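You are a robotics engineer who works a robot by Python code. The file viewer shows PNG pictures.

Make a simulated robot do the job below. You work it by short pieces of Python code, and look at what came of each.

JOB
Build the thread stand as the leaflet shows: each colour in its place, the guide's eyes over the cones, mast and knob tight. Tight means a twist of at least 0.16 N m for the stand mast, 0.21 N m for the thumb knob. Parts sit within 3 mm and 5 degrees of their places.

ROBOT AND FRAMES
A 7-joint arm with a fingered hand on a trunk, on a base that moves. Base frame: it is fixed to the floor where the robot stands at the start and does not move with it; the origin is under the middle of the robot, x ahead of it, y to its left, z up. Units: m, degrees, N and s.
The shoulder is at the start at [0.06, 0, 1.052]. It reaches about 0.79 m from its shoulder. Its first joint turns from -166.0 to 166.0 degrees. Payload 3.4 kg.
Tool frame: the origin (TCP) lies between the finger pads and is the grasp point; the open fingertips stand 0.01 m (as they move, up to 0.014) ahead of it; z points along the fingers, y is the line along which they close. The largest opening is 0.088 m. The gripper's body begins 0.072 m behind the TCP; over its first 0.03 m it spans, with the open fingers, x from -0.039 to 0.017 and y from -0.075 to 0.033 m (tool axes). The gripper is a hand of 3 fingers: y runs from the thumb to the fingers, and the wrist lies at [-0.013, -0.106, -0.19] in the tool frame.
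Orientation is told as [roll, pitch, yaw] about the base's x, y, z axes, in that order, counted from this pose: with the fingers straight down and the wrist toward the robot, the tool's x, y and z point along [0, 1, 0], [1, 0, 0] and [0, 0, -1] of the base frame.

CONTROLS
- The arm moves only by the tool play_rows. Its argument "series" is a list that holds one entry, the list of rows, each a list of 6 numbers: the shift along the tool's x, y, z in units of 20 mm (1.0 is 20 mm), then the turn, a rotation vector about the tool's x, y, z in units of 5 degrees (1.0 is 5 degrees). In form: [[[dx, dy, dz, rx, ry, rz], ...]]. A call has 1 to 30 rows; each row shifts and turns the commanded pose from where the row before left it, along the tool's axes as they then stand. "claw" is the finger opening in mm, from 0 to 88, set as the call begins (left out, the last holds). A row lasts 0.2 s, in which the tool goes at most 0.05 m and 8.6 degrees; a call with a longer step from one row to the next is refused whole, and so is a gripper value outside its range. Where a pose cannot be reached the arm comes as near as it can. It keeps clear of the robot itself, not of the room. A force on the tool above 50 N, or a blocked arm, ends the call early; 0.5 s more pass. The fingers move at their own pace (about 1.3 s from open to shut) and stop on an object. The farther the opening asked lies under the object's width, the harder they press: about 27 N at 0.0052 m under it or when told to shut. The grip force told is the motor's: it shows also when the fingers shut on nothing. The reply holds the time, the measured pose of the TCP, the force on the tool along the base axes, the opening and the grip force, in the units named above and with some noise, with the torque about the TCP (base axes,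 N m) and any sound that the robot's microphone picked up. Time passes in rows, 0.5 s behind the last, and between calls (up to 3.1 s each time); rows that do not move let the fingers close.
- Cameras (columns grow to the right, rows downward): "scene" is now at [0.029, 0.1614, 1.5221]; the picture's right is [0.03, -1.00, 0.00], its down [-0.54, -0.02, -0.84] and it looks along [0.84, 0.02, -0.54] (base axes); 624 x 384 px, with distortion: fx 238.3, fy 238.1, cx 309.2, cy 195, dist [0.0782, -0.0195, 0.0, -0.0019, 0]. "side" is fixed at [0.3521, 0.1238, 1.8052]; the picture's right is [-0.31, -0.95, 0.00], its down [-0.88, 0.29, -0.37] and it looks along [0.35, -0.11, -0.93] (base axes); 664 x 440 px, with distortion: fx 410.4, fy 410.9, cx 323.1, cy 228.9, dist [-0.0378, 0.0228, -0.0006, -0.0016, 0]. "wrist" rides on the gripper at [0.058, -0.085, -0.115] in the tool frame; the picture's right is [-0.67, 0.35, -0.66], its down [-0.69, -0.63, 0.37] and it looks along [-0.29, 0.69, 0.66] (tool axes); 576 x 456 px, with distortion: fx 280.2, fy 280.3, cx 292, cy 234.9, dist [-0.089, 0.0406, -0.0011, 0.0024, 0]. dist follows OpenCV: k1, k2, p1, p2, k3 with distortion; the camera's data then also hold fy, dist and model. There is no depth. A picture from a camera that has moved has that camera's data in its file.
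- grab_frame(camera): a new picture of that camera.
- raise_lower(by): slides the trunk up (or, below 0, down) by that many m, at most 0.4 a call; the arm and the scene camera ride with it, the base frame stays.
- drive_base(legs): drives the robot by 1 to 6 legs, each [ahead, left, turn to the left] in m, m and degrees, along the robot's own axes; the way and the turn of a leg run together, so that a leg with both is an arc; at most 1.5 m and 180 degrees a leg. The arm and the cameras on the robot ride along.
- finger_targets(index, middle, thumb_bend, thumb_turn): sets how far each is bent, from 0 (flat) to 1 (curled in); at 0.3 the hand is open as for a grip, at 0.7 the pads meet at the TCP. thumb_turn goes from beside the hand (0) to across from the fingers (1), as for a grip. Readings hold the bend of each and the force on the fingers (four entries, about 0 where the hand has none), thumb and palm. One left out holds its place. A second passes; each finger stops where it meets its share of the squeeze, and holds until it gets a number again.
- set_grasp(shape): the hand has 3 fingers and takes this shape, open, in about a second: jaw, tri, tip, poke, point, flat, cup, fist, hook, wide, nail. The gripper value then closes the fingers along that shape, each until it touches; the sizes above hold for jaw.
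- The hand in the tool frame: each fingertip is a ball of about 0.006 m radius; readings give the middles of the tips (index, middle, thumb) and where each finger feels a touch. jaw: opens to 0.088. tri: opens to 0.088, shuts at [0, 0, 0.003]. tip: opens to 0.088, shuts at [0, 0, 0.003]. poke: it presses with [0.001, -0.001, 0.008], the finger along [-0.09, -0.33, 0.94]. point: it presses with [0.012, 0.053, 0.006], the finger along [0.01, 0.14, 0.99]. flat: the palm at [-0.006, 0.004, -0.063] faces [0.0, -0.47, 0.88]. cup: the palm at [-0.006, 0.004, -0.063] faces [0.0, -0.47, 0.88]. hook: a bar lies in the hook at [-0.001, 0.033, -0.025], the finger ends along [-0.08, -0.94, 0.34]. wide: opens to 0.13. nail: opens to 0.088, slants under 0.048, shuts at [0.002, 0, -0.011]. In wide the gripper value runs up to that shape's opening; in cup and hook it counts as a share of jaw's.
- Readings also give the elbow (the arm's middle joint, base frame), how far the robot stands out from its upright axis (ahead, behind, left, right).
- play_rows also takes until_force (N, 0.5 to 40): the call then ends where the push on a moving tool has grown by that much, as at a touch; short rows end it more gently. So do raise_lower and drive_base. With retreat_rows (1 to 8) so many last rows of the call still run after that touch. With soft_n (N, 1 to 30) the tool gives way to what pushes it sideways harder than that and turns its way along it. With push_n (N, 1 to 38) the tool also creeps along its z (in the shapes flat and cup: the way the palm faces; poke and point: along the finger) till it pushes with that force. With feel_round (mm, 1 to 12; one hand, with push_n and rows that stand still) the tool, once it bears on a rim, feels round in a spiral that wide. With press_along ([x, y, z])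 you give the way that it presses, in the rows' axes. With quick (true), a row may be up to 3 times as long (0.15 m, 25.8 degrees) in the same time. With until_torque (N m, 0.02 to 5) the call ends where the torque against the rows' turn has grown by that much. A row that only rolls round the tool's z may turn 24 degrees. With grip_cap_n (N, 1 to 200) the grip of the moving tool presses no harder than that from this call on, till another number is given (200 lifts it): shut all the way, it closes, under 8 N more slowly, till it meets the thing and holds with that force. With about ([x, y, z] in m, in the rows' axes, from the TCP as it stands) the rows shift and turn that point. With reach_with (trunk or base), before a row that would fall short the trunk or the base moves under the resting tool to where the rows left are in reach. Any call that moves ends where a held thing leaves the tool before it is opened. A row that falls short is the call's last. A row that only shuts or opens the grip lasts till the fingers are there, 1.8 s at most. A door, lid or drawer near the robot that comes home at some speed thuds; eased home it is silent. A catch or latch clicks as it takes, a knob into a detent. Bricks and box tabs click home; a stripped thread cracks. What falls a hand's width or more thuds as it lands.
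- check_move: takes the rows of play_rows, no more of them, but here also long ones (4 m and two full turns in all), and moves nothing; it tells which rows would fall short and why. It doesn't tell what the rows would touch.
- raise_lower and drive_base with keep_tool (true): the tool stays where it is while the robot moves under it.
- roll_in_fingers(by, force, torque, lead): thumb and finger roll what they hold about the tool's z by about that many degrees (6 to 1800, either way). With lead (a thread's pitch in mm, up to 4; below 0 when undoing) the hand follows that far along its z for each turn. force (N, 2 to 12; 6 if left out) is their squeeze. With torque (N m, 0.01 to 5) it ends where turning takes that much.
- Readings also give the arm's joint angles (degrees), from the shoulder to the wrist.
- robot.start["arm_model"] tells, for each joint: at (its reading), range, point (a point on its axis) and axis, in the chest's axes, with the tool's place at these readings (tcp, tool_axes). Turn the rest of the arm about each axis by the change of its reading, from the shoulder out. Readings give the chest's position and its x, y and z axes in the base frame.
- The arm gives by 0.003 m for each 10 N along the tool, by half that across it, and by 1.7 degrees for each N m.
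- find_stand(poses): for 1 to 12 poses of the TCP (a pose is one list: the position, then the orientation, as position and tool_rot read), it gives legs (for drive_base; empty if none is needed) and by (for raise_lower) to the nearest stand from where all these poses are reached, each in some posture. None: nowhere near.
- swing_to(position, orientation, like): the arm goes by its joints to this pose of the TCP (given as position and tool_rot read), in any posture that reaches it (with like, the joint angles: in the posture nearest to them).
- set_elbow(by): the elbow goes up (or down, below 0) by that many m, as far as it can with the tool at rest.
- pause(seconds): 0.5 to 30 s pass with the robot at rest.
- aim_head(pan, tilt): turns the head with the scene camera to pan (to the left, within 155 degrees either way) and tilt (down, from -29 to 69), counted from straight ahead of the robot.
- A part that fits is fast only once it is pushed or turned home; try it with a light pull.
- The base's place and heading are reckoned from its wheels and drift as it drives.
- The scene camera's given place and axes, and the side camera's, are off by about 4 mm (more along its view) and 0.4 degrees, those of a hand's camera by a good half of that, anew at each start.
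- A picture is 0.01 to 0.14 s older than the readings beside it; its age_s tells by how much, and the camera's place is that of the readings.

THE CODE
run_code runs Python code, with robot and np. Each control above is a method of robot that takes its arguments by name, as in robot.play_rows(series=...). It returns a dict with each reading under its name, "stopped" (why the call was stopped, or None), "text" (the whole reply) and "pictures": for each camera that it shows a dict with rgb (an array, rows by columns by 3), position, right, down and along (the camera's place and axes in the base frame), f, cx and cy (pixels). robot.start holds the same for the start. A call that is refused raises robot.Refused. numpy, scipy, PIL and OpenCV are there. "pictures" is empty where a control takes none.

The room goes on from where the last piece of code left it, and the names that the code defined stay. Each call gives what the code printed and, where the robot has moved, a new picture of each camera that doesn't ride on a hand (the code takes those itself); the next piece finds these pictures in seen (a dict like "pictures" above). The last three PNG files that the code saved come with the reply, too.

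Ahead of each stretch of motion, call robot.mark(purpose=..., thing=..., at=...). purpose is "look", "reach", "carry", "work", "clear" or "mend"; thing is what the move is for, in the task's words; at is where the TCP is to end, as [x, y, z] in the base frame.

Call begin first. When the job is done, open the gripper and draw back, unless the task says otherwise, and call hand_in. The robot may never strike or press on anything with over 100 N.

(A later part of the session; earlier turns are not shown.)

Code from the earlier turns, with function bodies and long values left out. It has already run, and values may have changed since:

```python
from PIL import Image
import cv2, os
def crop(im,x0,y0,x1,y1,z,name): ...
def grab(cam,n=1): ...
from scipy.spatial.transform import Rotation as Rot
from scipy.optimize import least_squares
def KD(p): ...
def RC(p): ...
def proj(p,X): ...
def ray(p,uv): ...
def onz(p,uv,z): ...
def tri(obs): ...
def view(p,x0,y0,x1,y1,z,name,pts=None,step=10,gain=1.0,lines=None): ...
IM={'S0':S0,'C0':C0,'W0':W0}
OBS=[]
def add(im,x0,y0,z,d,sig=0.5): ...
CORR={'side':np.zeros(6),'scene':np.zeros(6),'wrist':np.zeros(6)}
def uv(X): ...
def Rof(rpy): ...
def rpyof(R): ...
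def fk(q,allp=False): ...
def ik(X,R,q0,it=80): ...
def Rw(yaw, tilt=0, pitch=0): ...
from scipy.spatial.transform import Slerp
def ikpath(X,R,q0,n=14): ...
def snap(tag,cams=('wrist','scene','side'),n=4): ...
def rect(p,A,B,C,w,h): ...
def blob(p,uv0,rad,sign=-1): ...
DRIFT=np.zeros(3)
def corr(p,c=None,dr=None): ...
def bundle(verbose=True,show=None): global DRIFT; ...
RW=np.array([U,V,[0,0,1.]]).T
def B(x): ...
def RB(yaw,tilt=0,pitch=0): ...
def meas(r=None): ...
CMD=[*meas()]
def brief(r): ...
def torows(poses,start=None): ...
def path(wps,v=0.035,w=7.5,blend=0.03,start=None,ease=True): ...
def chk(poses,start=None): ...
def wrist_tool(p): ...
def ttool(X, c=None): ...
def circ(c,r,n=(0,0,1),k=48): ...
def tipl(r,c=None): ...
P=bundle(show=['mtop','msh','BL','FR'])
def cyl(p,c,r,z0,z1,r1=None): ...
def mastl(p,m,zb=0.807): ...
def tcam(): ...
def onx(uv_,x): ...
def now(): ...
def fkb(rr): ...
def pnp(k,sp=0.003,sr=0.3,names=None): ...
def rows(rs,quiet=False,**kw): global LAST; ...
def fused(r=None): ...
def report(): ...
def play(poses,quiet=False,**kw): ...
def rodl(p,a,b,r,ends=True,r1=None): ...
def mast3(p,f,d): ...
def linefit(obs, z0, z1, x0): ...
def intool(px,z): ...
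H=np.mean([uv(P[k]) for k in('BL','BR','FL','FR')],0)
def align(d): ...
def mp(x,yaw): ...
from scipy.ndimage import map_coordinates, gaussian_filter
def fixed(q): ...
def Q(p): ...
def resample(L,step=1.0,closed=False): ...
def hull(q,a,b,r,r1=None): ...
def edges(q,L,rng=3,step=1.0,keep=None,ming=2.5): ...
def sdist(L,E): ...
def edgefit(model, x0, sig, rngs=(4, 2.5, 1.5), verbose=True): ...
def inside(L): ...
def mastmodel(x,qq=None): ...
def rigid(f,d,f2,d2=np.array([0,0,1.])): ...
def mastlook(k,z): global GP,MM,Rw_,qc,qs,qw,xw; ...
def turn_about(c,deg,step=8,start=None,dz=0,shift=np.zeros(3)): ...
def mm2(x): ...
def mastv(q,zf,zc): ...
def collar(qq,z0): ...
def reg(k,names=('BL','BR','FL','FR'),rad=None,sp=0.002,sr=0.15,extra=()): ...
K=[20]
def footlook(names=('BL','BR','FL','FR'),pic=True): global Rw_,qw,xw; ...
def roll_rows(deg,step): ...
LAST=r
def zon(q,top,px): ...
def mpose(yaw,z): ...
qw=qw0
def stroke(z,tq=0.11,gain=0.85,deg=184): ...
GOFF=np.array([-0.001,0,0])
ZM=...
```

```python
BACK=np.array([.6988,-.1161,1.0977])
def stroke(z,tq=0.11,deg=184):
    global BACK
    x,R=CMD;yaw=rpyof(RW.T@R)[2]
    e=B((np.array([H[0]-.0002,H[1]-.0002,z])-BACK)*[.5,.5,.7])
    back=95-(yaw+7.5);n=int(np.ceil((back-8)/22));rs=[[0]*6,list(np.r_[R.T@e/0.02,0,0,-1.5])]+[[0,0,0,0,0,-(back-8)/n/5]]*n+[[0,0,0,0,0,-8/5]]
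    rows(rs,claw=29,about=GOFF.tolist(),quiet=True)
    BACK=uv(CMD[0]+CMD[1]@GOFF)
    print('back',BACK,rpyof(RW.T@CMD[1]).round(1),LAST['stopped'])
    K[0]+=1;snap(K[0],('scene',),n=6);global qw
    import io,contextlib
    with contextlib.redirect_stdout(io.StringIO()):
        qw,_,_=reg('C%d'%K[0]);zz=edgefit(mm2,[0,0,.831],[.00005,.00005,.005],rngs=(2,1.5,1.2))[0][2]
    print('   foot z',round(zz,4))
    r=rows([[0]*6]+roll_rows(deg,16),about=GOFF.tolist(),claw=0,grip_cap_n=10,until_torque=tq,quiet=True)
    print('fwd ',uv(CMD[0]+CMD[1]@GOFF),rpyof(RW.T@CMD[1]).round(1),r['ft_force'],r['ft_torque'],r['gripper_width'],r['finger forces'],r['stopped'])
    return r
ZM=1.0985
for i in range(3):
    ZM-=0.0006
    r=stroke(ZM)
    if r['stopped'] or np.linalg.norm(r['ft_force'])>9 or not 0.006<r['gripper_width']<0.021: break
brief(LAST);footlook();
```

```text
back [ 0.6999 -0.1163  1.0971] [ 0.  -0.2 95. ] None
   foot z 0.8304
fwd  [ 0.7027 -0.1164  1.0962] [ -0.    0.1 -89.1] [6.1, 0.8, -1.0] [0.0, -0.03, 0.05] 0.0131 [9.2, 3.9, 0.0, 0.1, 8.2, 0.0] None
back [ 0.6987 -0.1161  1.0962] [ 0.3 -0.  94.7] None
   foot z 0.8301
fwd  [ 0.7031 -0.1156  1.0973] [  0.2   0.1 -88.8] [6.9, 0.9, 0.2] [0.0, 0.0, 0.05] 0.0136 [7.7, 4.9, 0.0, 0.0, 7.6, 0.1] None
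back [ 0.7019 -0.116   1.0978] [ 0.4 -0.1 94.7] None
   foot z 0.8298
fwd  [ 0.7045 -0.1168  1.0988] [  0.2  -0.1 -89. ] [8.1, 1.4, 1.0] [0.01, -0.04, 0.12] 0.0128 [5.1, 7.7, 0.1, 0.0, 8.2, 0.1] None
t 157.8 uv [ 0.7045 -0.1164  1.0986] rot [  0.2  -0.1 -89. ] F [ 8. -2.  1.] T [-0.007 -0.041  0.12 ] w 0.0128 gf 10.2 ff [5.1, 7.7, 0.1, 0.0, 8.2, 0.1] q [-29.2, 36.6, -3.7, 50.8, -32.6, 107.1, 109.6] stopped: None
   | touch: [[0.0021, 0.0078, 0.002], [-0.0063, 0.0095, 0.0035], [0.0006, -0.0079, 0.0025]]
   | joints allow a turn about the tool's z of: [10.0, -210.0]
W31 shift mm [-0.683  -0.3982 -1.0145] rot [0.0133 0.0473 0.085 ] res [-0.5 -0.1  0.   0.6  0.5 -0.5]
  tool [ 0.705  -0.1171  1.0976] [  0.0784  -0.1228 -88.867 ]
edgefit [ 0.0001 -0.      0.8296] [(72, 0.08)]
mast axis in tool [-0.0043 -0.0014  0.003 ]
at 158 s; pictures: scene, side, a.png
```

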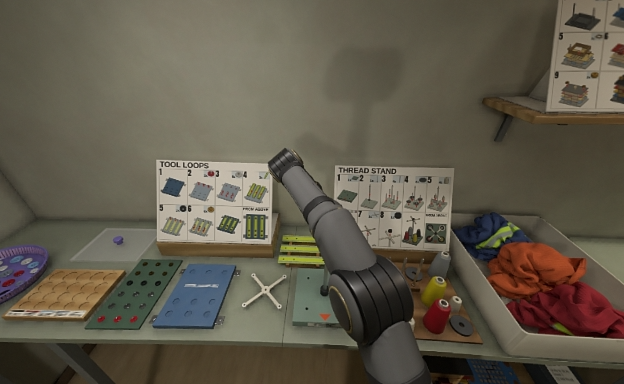

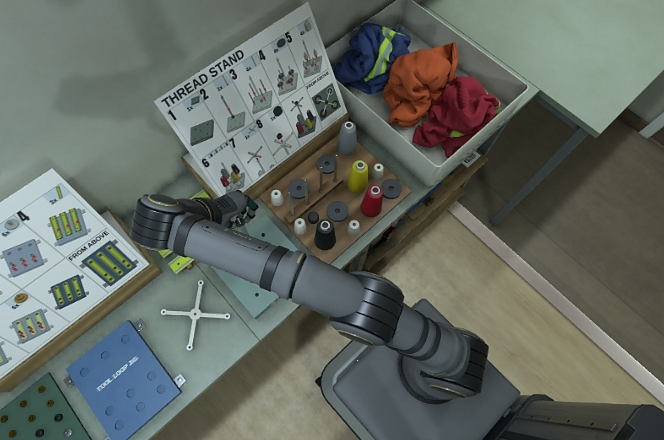

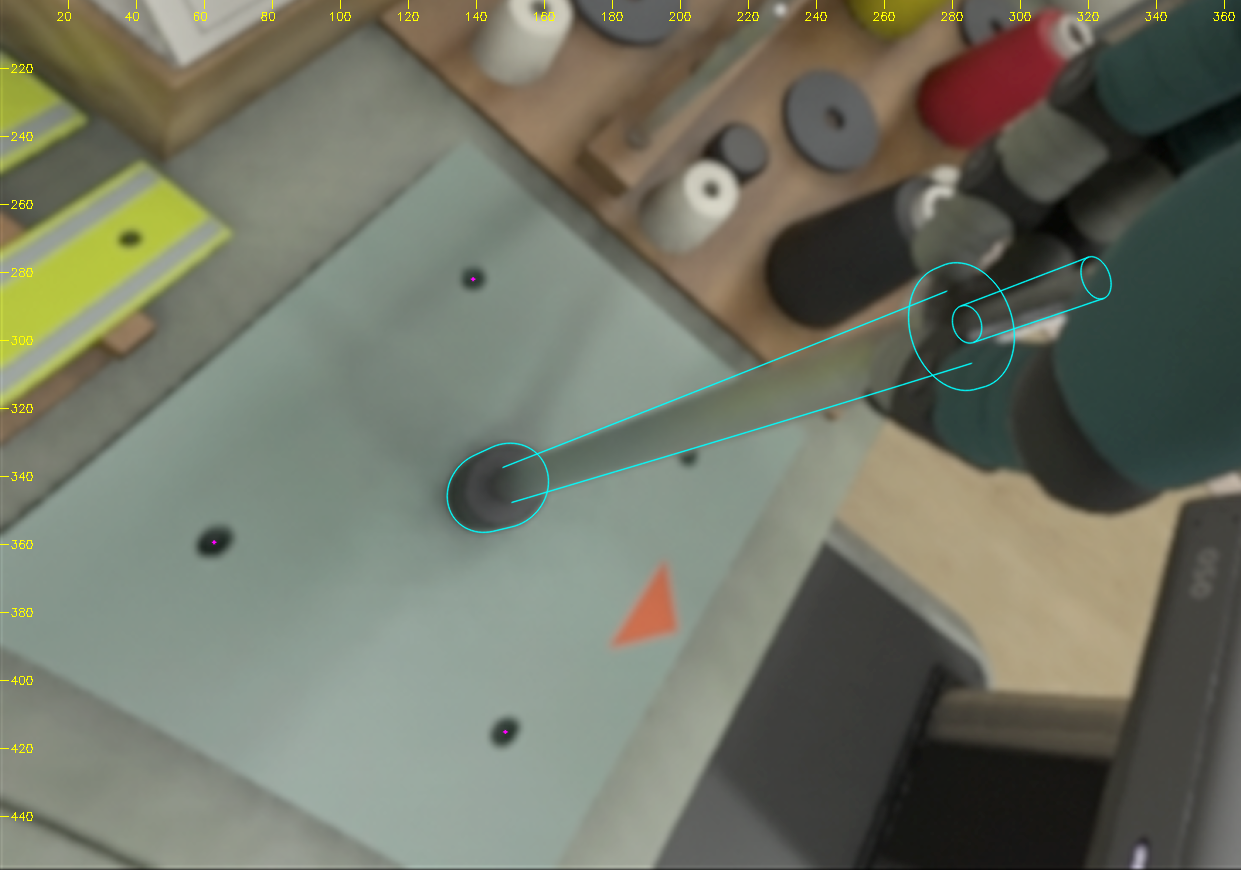

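```python
def torque(n=3):
    global LAST
    T=[]
    for i in range(n):
        LAST=robot.pause(seconds=0.5);T.append(LAST['ft_torque'])
    print('Tz',[t[2] for t in T],'mean',np.mean(T,0).round(3),'F',(RW.T@np.array(LAST['mean force'])).round(1),LAST['finger forces'],LAST['fingertips'],LAST.get('touch'))
    return np.mean(T,0)[2]
torque();
```

```text
Tz [0.08, 0.03, 0.06] mean [-0.003 -0.023  0.057] F [ 7.1 -2.   0.6] [4.2, 7.3, 0.0, 0.1, 8.6, 0.0] [[0.0046, 0.0091, 0.0033], [-0.0088, 0.0125, 0.0041], [0.001, -0.0131, 0.0022]] [[0.0022, 0.007, 0.0031], [-0.0074, 0.0085, 0.0039], [-0.0004, -0.0088, 0.0024]]
at 159 s; pictures: scene, side
```

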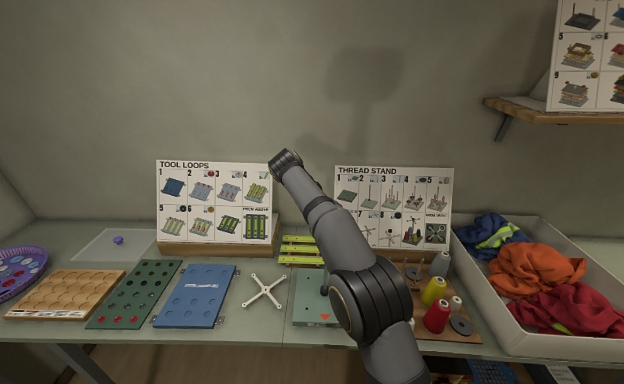

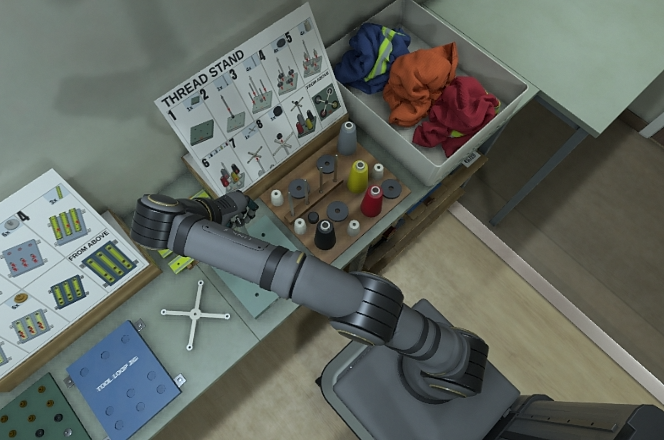

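```python
import io,contextlib
def windback(z,to=95):
    global BACK,qw
    x,R=CMD;yaw=rpyof(RW.T@R)[2]
    e=B((np.array([H[0]-.0002,H[1]-.0002,z])-BACK)*[.5,.5,.7])
    back=to-(yaw+7.5);n=int(np.ceil((back-8)/22));rs=[[0]*6,list(np.r_[R.T@e/0.02,0,0,-1.5])]+[[0,0,0,0,0,-(back-8)/n/5]]*n+[[0,0,0,0,0,-8/5]]
    rows(rs,claw=29,about=GOFF.tolist(),quiet=True)
    BACK=uv(CMD[0]+CMD[1]@GOFF)
    K[0]+=1;snap(K[0],('scene','side'),n=10);zz=[]
    with contextlib.redirect_stdout(io.StringIO()):
        for c in 'CS':
            qw,_,_=reg(c+'%d'%K[0]);zz.append(edgefit(mm2,[0,0,.830],[.00005,.00005,.005],rngs=(2,1.5,1.2))[0][2])
    print('back',BACK,rpyof(RW.T@CMD[1]).round(1),'foot z',np.round(zz,4))
def fwd(deg,step,cap,tq,close=True):
    r=rows(([[0]*6] if close else [])+roll_rows(deg,step),about=GOFF.tolist(),claw=0,grip_cap_n=cap,until_torque=tq,quiet=True)
    print('fwd ',uv(CMD[0]+CMD[1]@GOFF),rpyof(RW.T@CMD[1]).round(1),r['ft_force'],r['ft_torque'],r['gripper_width'],r['finger forces'],r['fingertips'],r['stopped'])
    return r
windback(1.0962)
r=fwd(90,12,18,0.13)
torque(2);
```

```text
back [ 0.7006 -0.1157  1.0968] [ 0.3 -0.  94.8] foot z [0.8297 0.8292]
fwd  [ 0.7014 -0.1134  1.0963] [0.6 0.2 4.8] [2.6, 7.0, 0.0] [0.0, 0.06, 0.05] 0.0037 [0.0, 8.0, 0.1, 0.0, 0.0, 0.0] [[0.0028, 0.0048, 0.0019], [-0.0082, 0.0084, 0.0051], [0.0033, -0.0011, -0.0008]] None
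Tz [0.12, 0.03] mean [0.01  0.04  0.075] F [5.8 4.9 0.3] [0.1, 7.5, 0.0, 0.1, 0.0, 0.1] [[0.0052, 0.0058, 0.0024], [-0.0069, 0.0056, 0.0041], [0.003, 0.0011, -0.0017]] [None, [-0.0068, 0.0053, -0.0005], None]
at 169 s; pictures: scene, side
```

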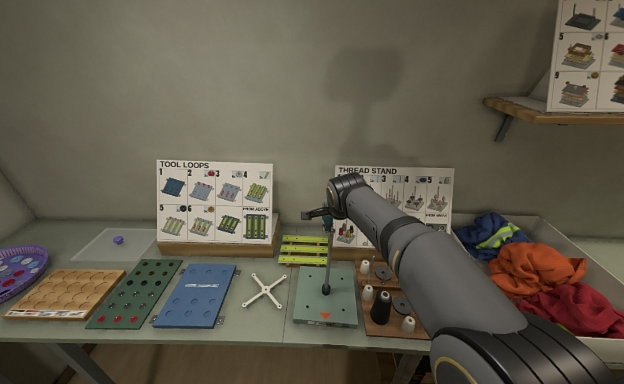

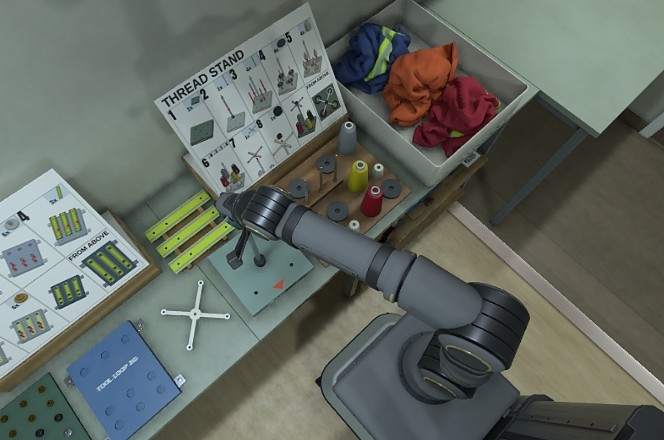

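```python
K[0]+=1;k=K[0];Wk,Ck,Sk=snap(k,n=6)
pts=[P[n] for n in('BL','BR','FL','FR','cBL','cBR','cFL','cFR')]
view(Wk,0,150,365,456,3.2,'a.png',pts=proj(corr(Wk),pts),lines=mastv(Q(Wk),.8296,1.096)+tipl(LAST),gain=1.3,step=20)
a=view(Ck,285,205,365,335,7,None,pts=proj(corr(Ck),pts),lines=mastv(Q(Ck),.8296,1.096),gain=1.3);b=view(Sk,200,195,320,325,7,None,pts=proj(corr(Sk),pts),gain=1.3)
Image.fromarray(np.hstack([a,b])).save('b.png')
```

```text
at 169 s; pictures: a.png, b.png
```

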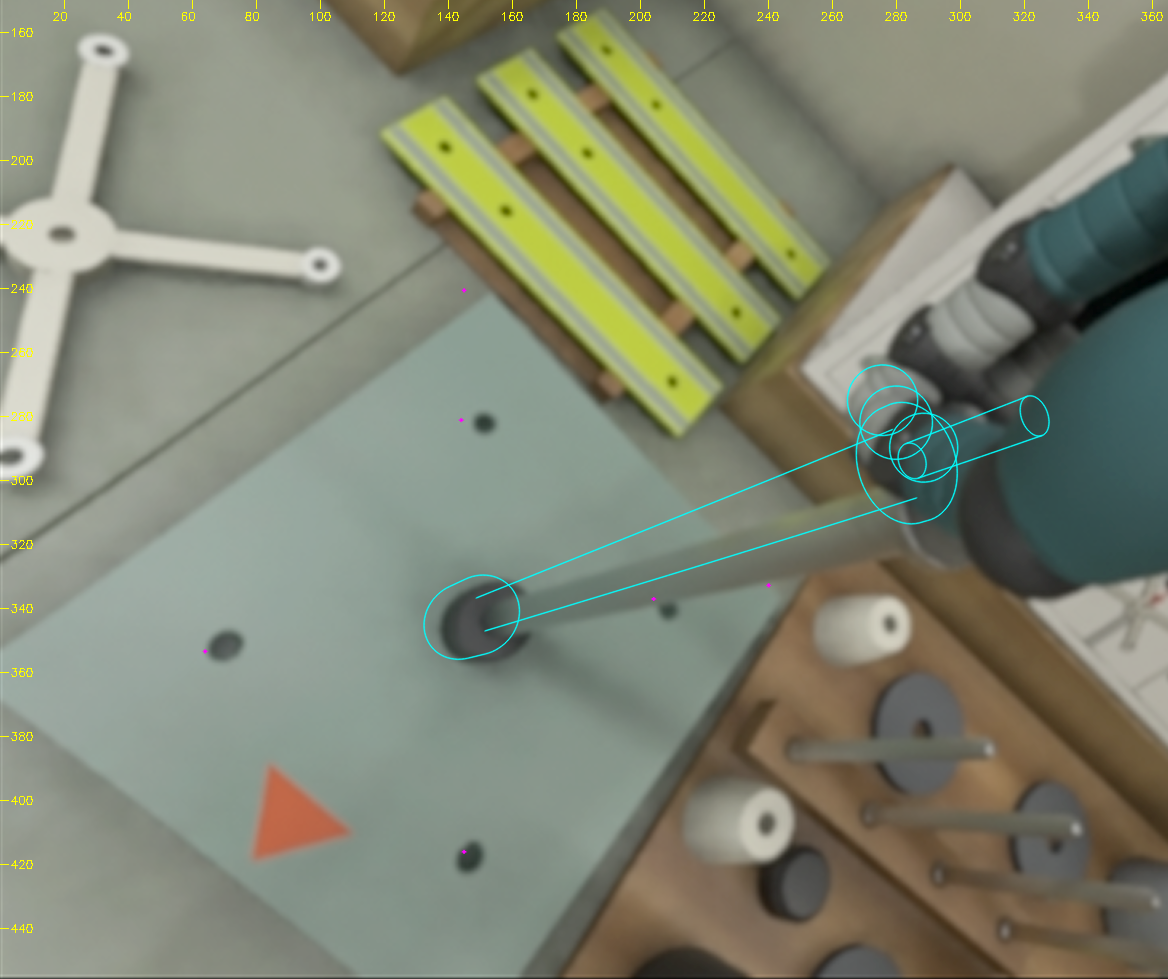

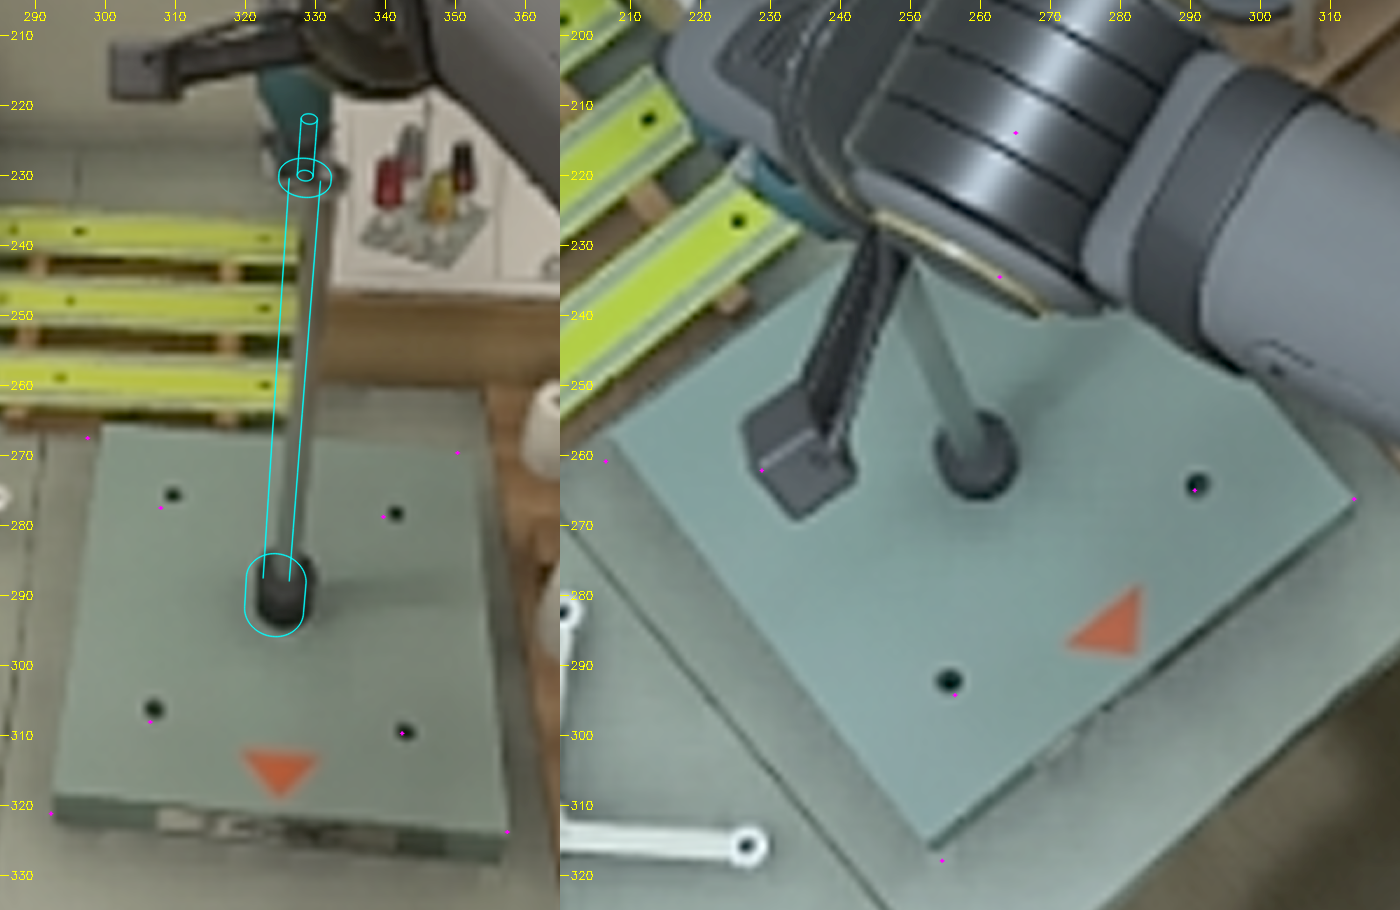

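```python
CMD[:]=fused()
x1=CMD[0]+CMD[1]@np.array([.019,.008,0])
robot.mark(purpose='mend',thing='stand mast',at=x1.round(3).tolist())
play(path([(x1,CMD[1])],v=0.003))
K[0]+=1;k=K[0];Wk,Ck,Sk=snap(k,n=6)
view(Wk,0,150,365,456,3.2,'a.png',pts=proj(corr(Wk),pts),lines=tipl(LAST),gain=1.3,step=20)
a=view(Ck,285,205,365,335,7,None,pts=proj(corr(Ck),pts),lines=mastv(Q(Ck),.8296,1.096),gain=1.3);b=view(Sk,200,195,320,325,7,None,pts=proj(corr(Sk),pts),gain=1.3)
Image.fromarray(np.hstack([a,b])).save('b.png')
```

```text
t 170.4 uv [ 0.7061 -0.0957  1.0949] rot [ 0.7 -0.3  4.6] F [ 2.3  4.8 -0.5] T [ 0.036  0.006 -0.02 ] w 0.0001 gf 18.0 ff [0.0, 6.4, 0.0, 0.1, 0.0, 0.1] q [-15.4, 4.5, 3.0, 96.1, -11.7, 43.5, 20.1] stopped: stopped in row 8: the held thing left the tool; the commanded pose is now the measured one
   | touch: [-, [-0.0125, -0.0015, 0.002], -]
   | joints allow a turn about the tool's z of: [100.0, -110.0]
   | stopped in row 8: the held thing left the tool; the commanded pose is now the measured one
    cam [ 0.7056 -0.0969  1.0961] [ 0.58 -0.25  4.67]    fk [ 0.7071 -0.0973  1.0956] [ 0.7  -0.15  4.58]    fused [ 0.7062 -0.0966  1.0955] [ 0.66 -0.23  4.61]
    aim [ 0.7084 -0.0928  1.0956]
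at 170 s; pictures: scene, side, a.png, b.png
```

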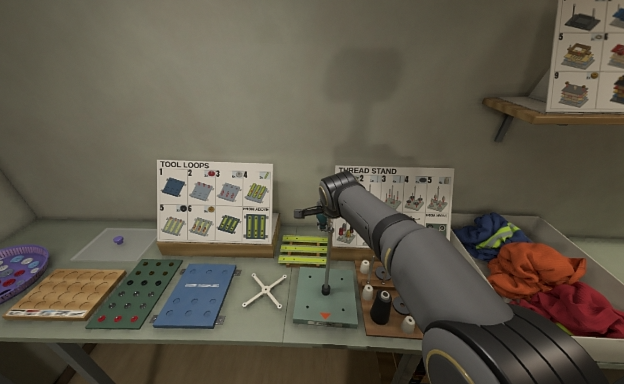

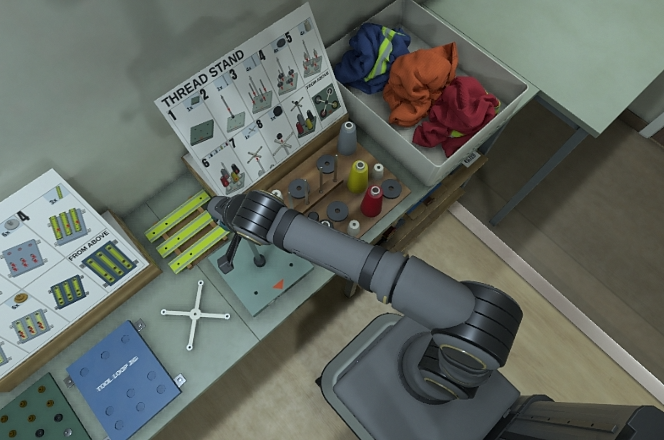

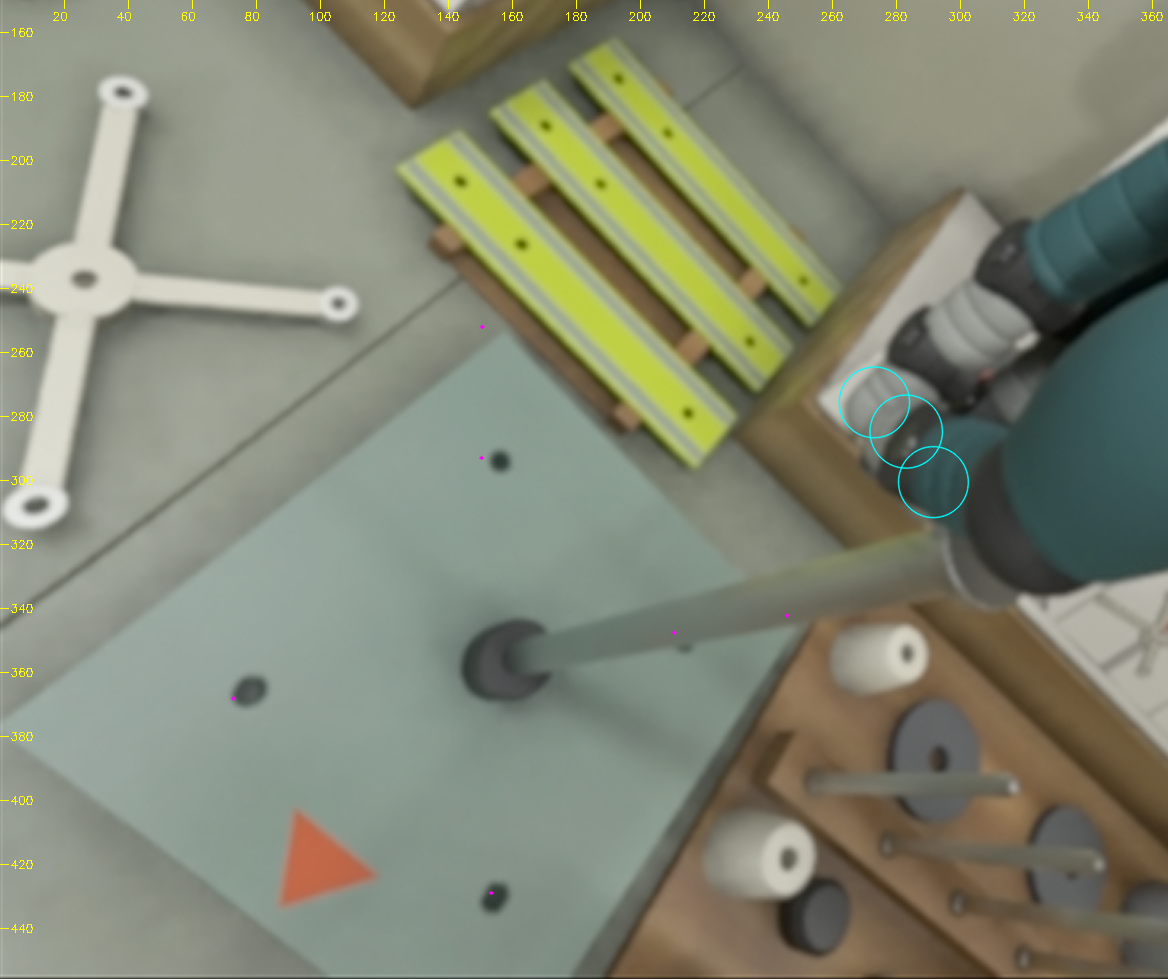

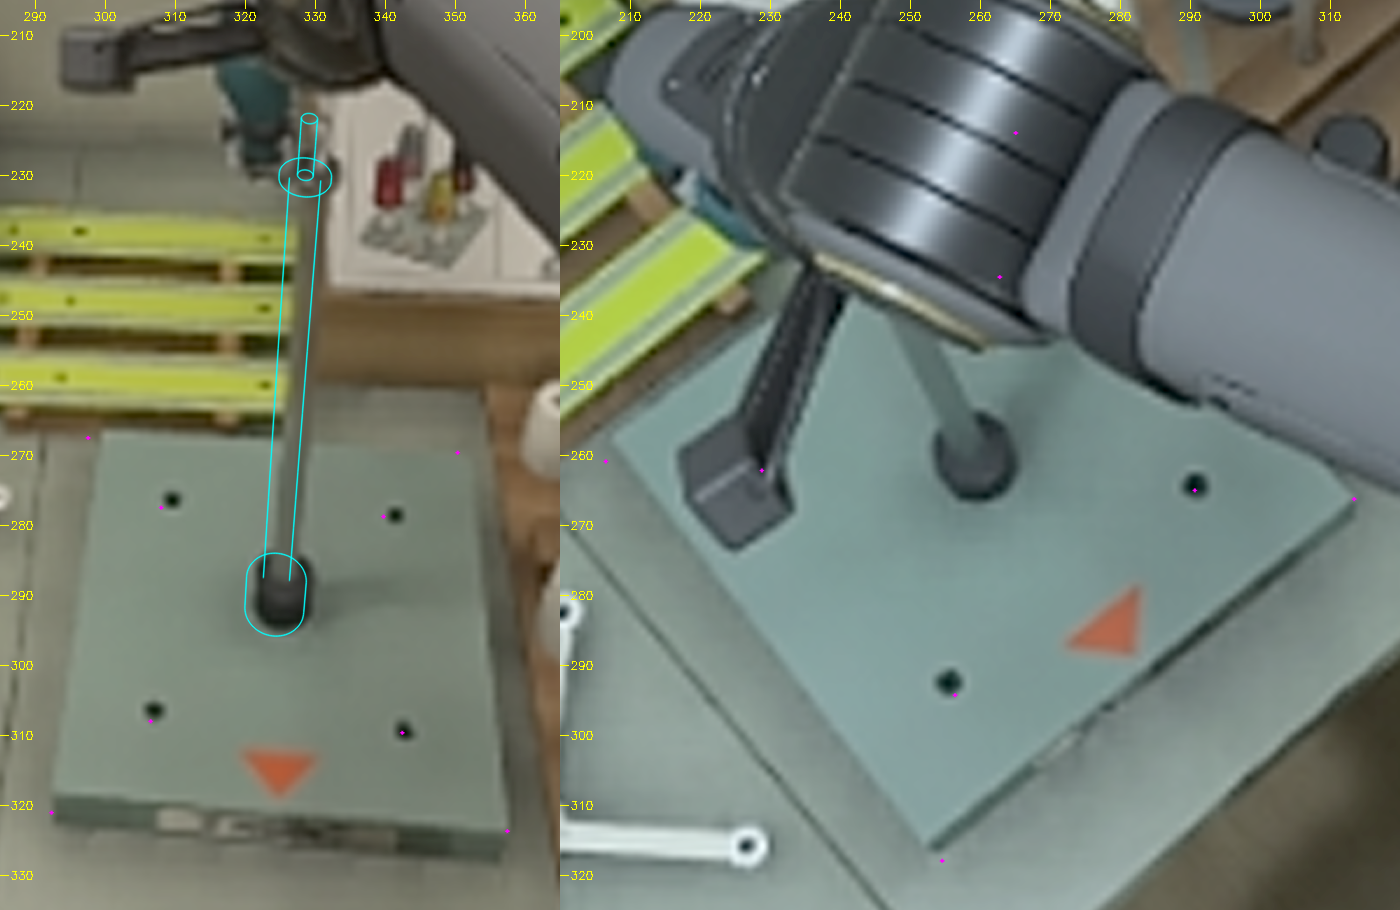

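```python
CMD[:]=fused()
x1=CMD[0]+CMD[1]@np.array([.022,-.004,0]);x2=B([.635,-.075,1.085])
robot.mark(purpose='clear',thing='stand mast',at=x2.round(3).tolist())
play([tuple(CMD)]+path([(x1,CMD[1]),(x2,RB(0))],v=0.02,blend=0.008),claw=46)
K[0]+=1;k=K[0];Wk,Ck,Sk=snap(k,n=6)
view(Wk,0,100,400,456,2.9,'a.png',pts=proj(corr(Wk),pts),gain=1.3,step=20)
a=view(Ck,285,205,365,335,7,None,pts=proj(corr(Ck),pts),lines=mastv(Q(Ck),.8296,1.096),gain=1.3);b=view(Sk,200,195,320,325,7,None,pts=proj(corr(Sk),pts),gain=1.3)
Image.fromarray(np.hstack([a,b])).save('b.png');print(k)
```

```text
t 174.5 uv [ 0.6306 -0.0777  1.0858] rot [-0.3  0.2 -0. ] F [-0.   0.7 -0.2] T [0.021 0.023 0.03 ] w 0.0452 gf 0.0 ff [0.0, 0.0, 0.0, 0.0, 0.0, 0.0] q [-20.1, -7.4, 7.3, 110.7, -22.0, 45.4, 38.9] stopped: None
   | joints allow a turn about the tool's z of: [100.0, -150.0]
    cam [ 0.6324 -0.0794  1.0856] [-0.35  0.09  0.14]    fk [ 0.6326 -0.08    1.0869] [-0.23  0.15  0.03]    fused [ 0.6319 -0.079   1.0861] [-0.29  0.15  0.05]
    aim [ 0.635 -0.075  1.085]
35
at 175 s; pictures: scene, side, a.png, b.png
```

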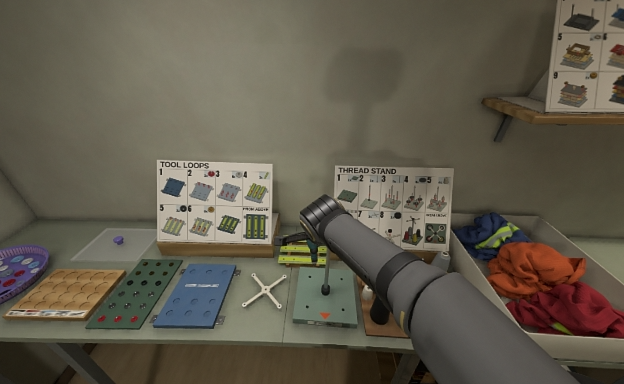

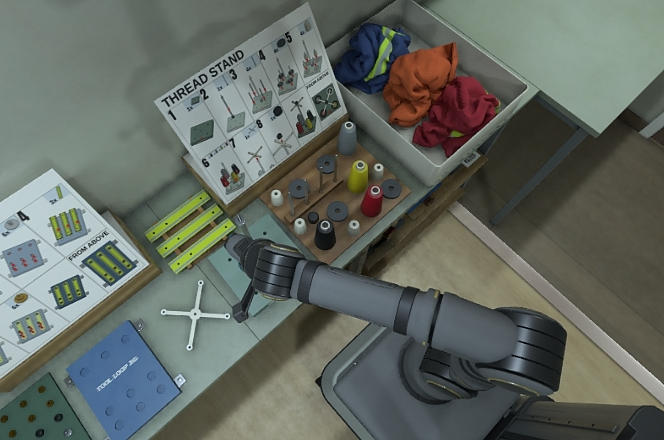

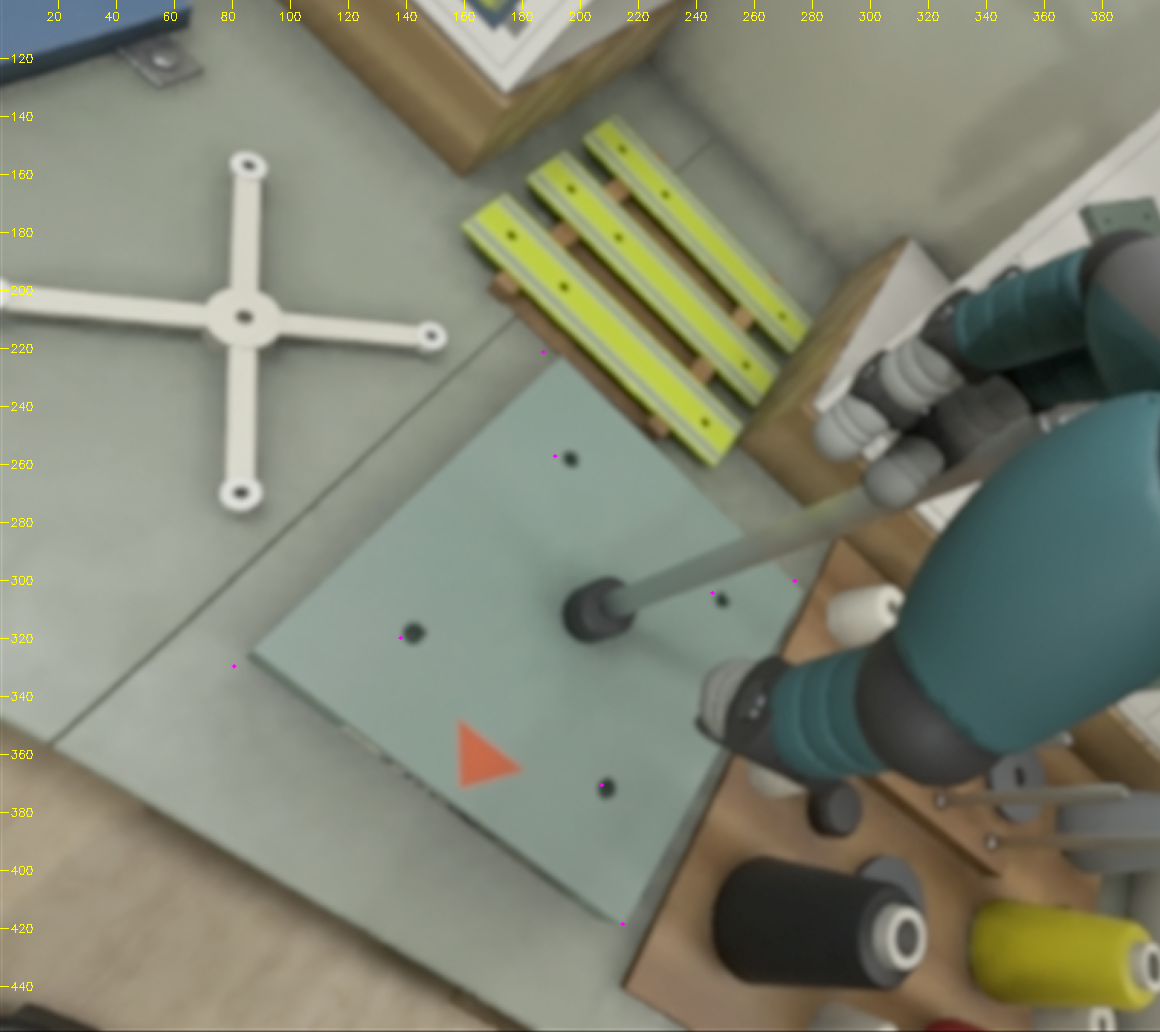

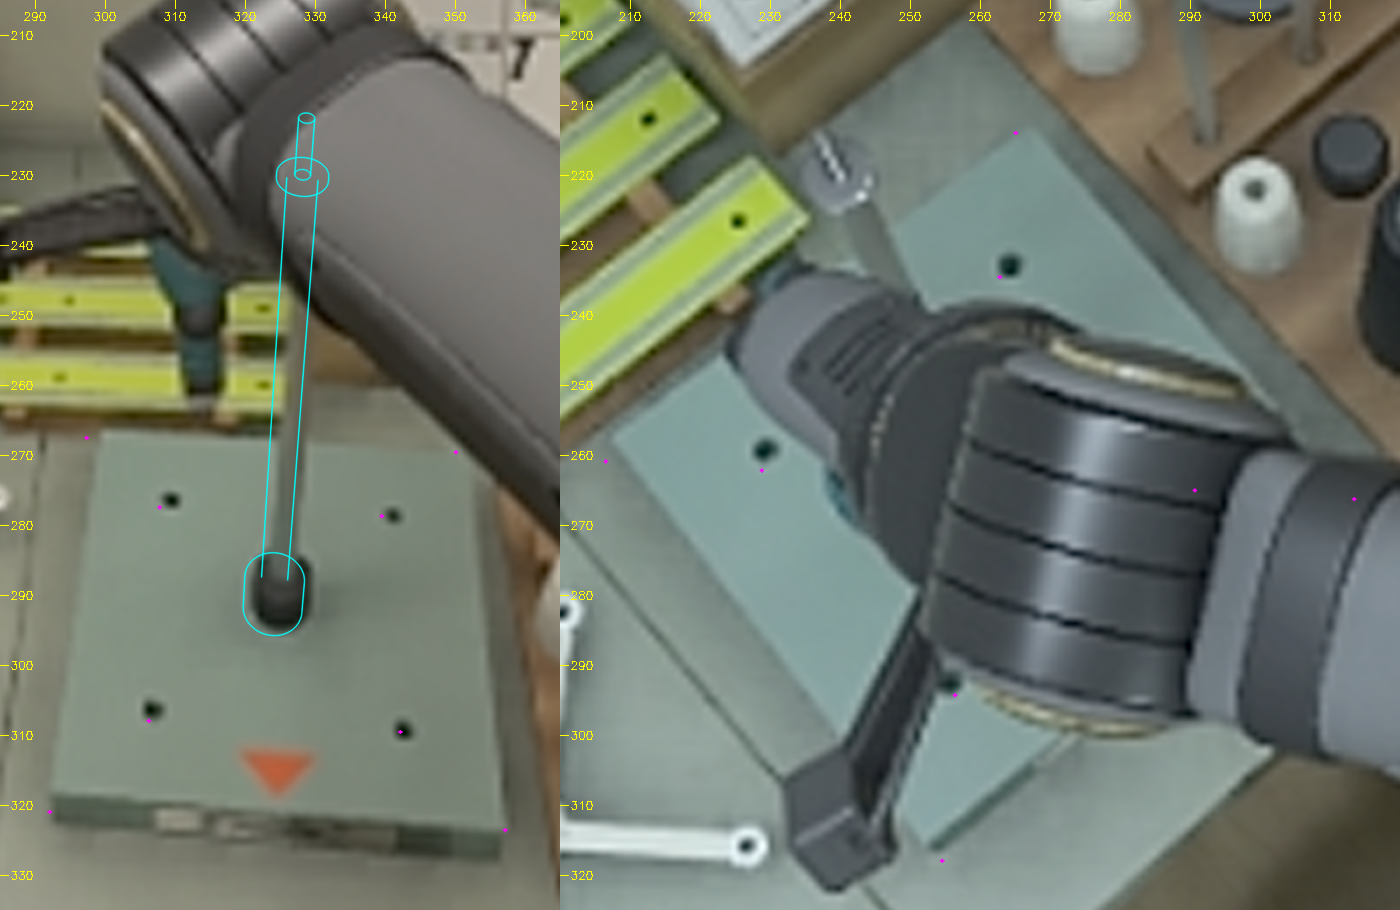

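```python
from scipy.sparse import lil_matrix
def hand_mask_ok(p,u):
    # rough outline of the hand in the wrist picture
    poly=np.array([[215,400],[215,350],[240,310],[255,265],[280,225],[330,195],[385,172],[576,250],[576,456],[510,456],[410,335],[330,370],[250,410]],np.float32)
    return cv2.pointPolygonTest(poly,(float(u[0]),float(u[1])),True)<-4
used=['W1','W13','W15','W16','W17','W18','W19','W20','W21','W22','W23','W24','W26','W31','C13','C18','C23','S13','S23']
extra=['g0','gB','gF','gL','gR','hA','hB','hC']
OBS[:]=[o for o in OBS if o[0] in ['S0','C0','W0','W1','C1','W3','C3','W4']+used]
for k in used:
    p=IM[k]
    with contextlib.redirect_stdout(io.StringIO()): q=pnp(k)[0]
    if k=='W1': continue
    rod=hull(q,B([H[0],H[1],.83]),B([H[0],H[1],1.1]),.012).astype(np.float32)
    for n in extra:
        u0=proj(q,P[n])[0];dist=np.linalg.norm(P[n]-q['position']);sc=q['f']/dist
        if (P[n]-q['position'])@q['along']<0.1 or not(8<u0[0]<p['rgb'].shape[1]-8 and 8<u0[1]<p['rgb'].shape[0]-8): continue
        if k[0]=='W' and(not hand_mask_ok(p,u0) or cv2.pointPolygonTest(rod,tuple(map(float,u0)),True)>-3): continue
        rr=max(1.8,sc*(0.0052 if n[0]=='g' and n!='g0' else 0.0065))
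        g=p['rgb'].astype(float).mean(2);u=blob(p,u0,rr)
        ring=np.median(map_coordinates(g,[u[1]+rr*np.sin(np.arange(12)*.52),u[0]+rr*np.cos(np.arange(12)*.52)],order=1));c=map_coordinates(g,[[u[1]],[u[0]]],order=1)[0]
        if np.linalg.norm(u-u0)<2.5 and ring>120 and ring-c>25: OBS.append((k,n,u,0.25 if n[0]=='g' else 0.4))
def bundle2(show=None,sp=.0009,sr=.07):
    global DRIFT
    names=sorted({o[1] for o in OBS if sum(1 for x in OBS if x[1]==o[1])>1})
    X0=np.array([P[n] if n in P else tri([(corr(IM[o[0]]),o[2]) for o in OBS if o[1]==n])[0] for n in names])
    cams=['side','scene','wrist']
    sg={'side':[.003,.003,.007]+[np.radians(.35)]*3,'scene':[.003,.003,.007]+[np.radians(.35)]*3,'wrist':[.0017,.0017,.003]+[np.radians(.2)]*3}
    byim={k:[o for o in OBS if o[0]==k and o[1] in names] for k in IM};byim={k:v for k,v in byim.items() if v}
    ks=list(byim);nk=len(ks);o0=21+6*nk
    idx={k:[names.index(o[1]) for o in v] for k,v in byim.items()}
    ob={k:np.array([o[2] for o in v]) for k,v in byim.items()};ss={k:np.array([o[3] for o in v])[:,None] for k,v in byim.items()}
    def f(x):
        r=[];X=x[o0:].reshape(-1,3)
        for j,k in enumerate(ks):
            i=cams.index(IM[k]['cam']);e=x[21+6*j:27+6*j];q=corr(IM[k],x[6*i:6*i+6]+e,x[18:21])
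            r.append(((proj(q,X[idx[k]])-ob[k])/ss[k]).ravel())
            r.append(e/(np.array([sp]*3+[np.radians(sr)]*3)*(0.02,0.25,1)[i]))
        for i,c in enumerate(cams): r.append(x[6*i:6*i+6]/sg[c])
        r.append(x[18:21]/[.01,.01,.02])
        return np.concatenate(r)
    s=least_squares(f,np.r_[CORR['side'],CORR['scene'],CORR['wrist'],DRIFT,np.zeros(6*nk),X0.ravel()],loss='soft_l1',x_scale=0.001,f_scale=2,max_nfev=15)
    for i,c in enumerate(cams): CORR[c]=s.x[6*i:6*i+6]
    DRIFT=s.x[18:21];cov=np.linalg.inv(s.jac.T@s.jac);sd=np.sqrt(np.diag(cov))
    print('rms',np.sqrt(np.mean(s.fun**2)),'drift',DRIFT[:2]*1000,np.degrees(DRIFT[2]))
    for i,c in enumerate(cams): print(c,CORR[c][:3]*1000,np.degrees(CORR[c][3:]),'sd',sd[6*i:6*i+3]*1000,np.degrees(sd[6*i+3:6*i+6]))
    for j,n in enumerate(names):
        X=s.x[o0+3*j:o0+3*j+3]
        if show is None or n in show: print(n,uv(X),'moved',((uv(X)-uv(P[n]))*1000).round(1) if n in P else '','sd',(sd[o0+3*j:o0+3*j+3]*1000).round(1),sum(1 for o in OBS if o[1]==n))
        P[n]=X
bundle2()
```

```text
rms 0.37199604225339455 drift [ 5.8032 -0.9295] -0.15449957437977183
side [-0.8723  0.0934 -6.6527] [-0.1532 -0.0332  0.07  ] sd [2.2114 2.3407 2.299 ] [0.1322 0.1289 0.118 ]
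scene [ 0.5058  0.5006 -5.6244] [ 0.3277 -0.2393  0.6155] sd [1.7847 2.0059 1.9376] [0.1245 0.1219 0.0994]
wrist [ 0.3197 -1.033   4.2185] [-0.1376 -0.0869 -0.0772] sd [1.2576 0.9029 1.3691] [0.0935 0.081  0.0941]
BL [ 0.756  -0.0616  0.828 ] moved [ 0.2 -0.8  0.7] sd [0.4 0.4 2.2] 21
BR [ 0.7561 -0.1715  0.828 ] moved [ 0.5 -0.7  0.6] sd [0.4 0.3 2.2] 22
FL [ 0.6463 -0.0615  0.828 ] moved [ 0.5 -0.9  1. ] sd [0.4 0.4 2.2] 23
FR [ 0.6465 -0.1713  0.8278] moved [ 0.6 -0.5  1.3] sd [0.3 0.3 2.2] 19
aF [ 0.6112 -0.1169  0.8289] moved [ 0.7 -0.8  1. ] sd [1.3 1.1 3.5] 4
aL [ 0.6314 -0.099   0.8287] moved [ 0.6 -0.8  1. ] sd [1.4 1.3 3.5] 4
aR [ 0.6317 -0.1347  0.828 ] moved [ 0.6 -0.7  1. ] sd [1.6 1.1 3.8] 4
black [ 0.6417 -0.2816  0.9204] moved [ 0.7 -0.1  1. ] sd [1.4 0.6 2.6] 5
cBL [ 0.7959 -0.0223  0.8291] moved [ 0.1 -0.9  0.7] sd [2.2 1.9 3.5] 5
cBR [ 0.7965 -0.2122  0.8282] moved [ 0.2 -0.4  0.9] sd [3.7 1.3 4.5] 5
cFL [ 0.6046 -0.0223  0.8298] moved [ 0.7 -1.   0.9] sd [2.5 1.8 4.3] 4
cFR [ 0.6052 -0.2106  0.8304] moved [ 0.8 -0.5  1.1] sd [1.8 0.9 3.9] 5
dA [ 0.7997 -0.3292  0.8193] moved [ 0.3 -0.1  1. ] sd [2.4 0.7 3.2] 5
dB [ 0.8043 -0.4388  0.8195] moved [-0.1  0.1  1.1] sd [1.  0.7 2.6] 6
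dC [ 0.6799 -0.3612  0.8191] moved [ 0.7 -0.1  1.1] sd [1.9 0.9 3.1] 6
dD [ 0.6302 -0.5145  0.8197] moved [0.9 0.3 1.3] sd [2.4 2.2 4. ] 3
g0 [0.7121 0.0781 0.8191] moved [-0.2 -1.6  1.4] sd [0.6 0.7 2.3] 16
gB [0.7657 0.0224 0.8191] moved [ 0.1 -1.   0.8] sd [0.5 0.7 2.4] 15
gF [0.658  0.1336 0.8191] moved [ 0.8 -1.9  0.6] sd [0.7 0.8 2.3] 14
gL [0.7676 0.1321 0.8187] moved [ 0.4 -1.4 -0.9] sd [0.7 0.9 2.4] 13
gR [0.6564 0.0243 0.8187] moved [ 0.6 -1.1  0.8] sd [0.5 0.5 2.2] 16
grey [ 0.8061 -0.516   0.9209] moved [-0.1  1.   1.2] sd [1.3 0.9 2.6] 6
hA [ 0.814  -0.2659  0.85  ] moved [ 0.2 -0.2  0.7] sd [0.7 0.5 2.3] 15
hB [ 0.7111 -0.2579  0.8502] moved [ 0.9 -0.5  0.3] sd [0.5 0.5 2.2] 16
hC [ 0.6141 -0.3567  0.85  ] moved [0.6 0.2 1.3] sd [1.7 0.8 3. ] 7
hD [ 0.6892 -0.5203  0.8507] moved [0.7 0.7 1.4] sd [0.8 0.9 2.5] 5
msh [ 0.7479 -0.5105  1.0772] moved [0.9 1.  0.7] sd [1.2 1.  2.3] 5
mtop [ 0.7457 -0.5078  1.106 ] moved [0.8 1.  0.4] sd [1.7 1.3 2.7] 4
p1 [ 0.7486 -0.2652  0.9533] moved [ 0.4 -0.1  0.7] sd [1.7 0.6 2.5] 6
p2 [ 0.7465 -0.3141  0.9548] moved [0.4 0.1 0.8] sd [1.8 0.8 2.5] 4
p3 [ 0.7471 -0.365   0.9547] moved [0.4 0.2 0.8] sd [1.9 0.9 2.6] 4
p4 [ 0.7479 -0.4153  0.9527] moved [0.5 0.1 0.6] sd [0.8 0.6 2.3] 6
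red [ 0.626  -0.4324  0.9231] moved [0.9 0.4 1.1] sd [2.  1.6 3.1] 3
tBL [ 0.8556 -0.2352  0.8103] moved [ 0.2 -0.3  0.8] sd [4.4 1.5 4.8] 4
tFL [ 0.5883 -0.2358  0.807 ] moved [ 0.8 -0.5  1.2] sd [1.8 0.9 4.2] 5
yellow [ 0.7011 -0.4553  0.9221] moved [0.8 0.4 0.9] sd [0.7 0.7 2.3] 6
at 175 s; pictures: none, as the robot has not moved
```

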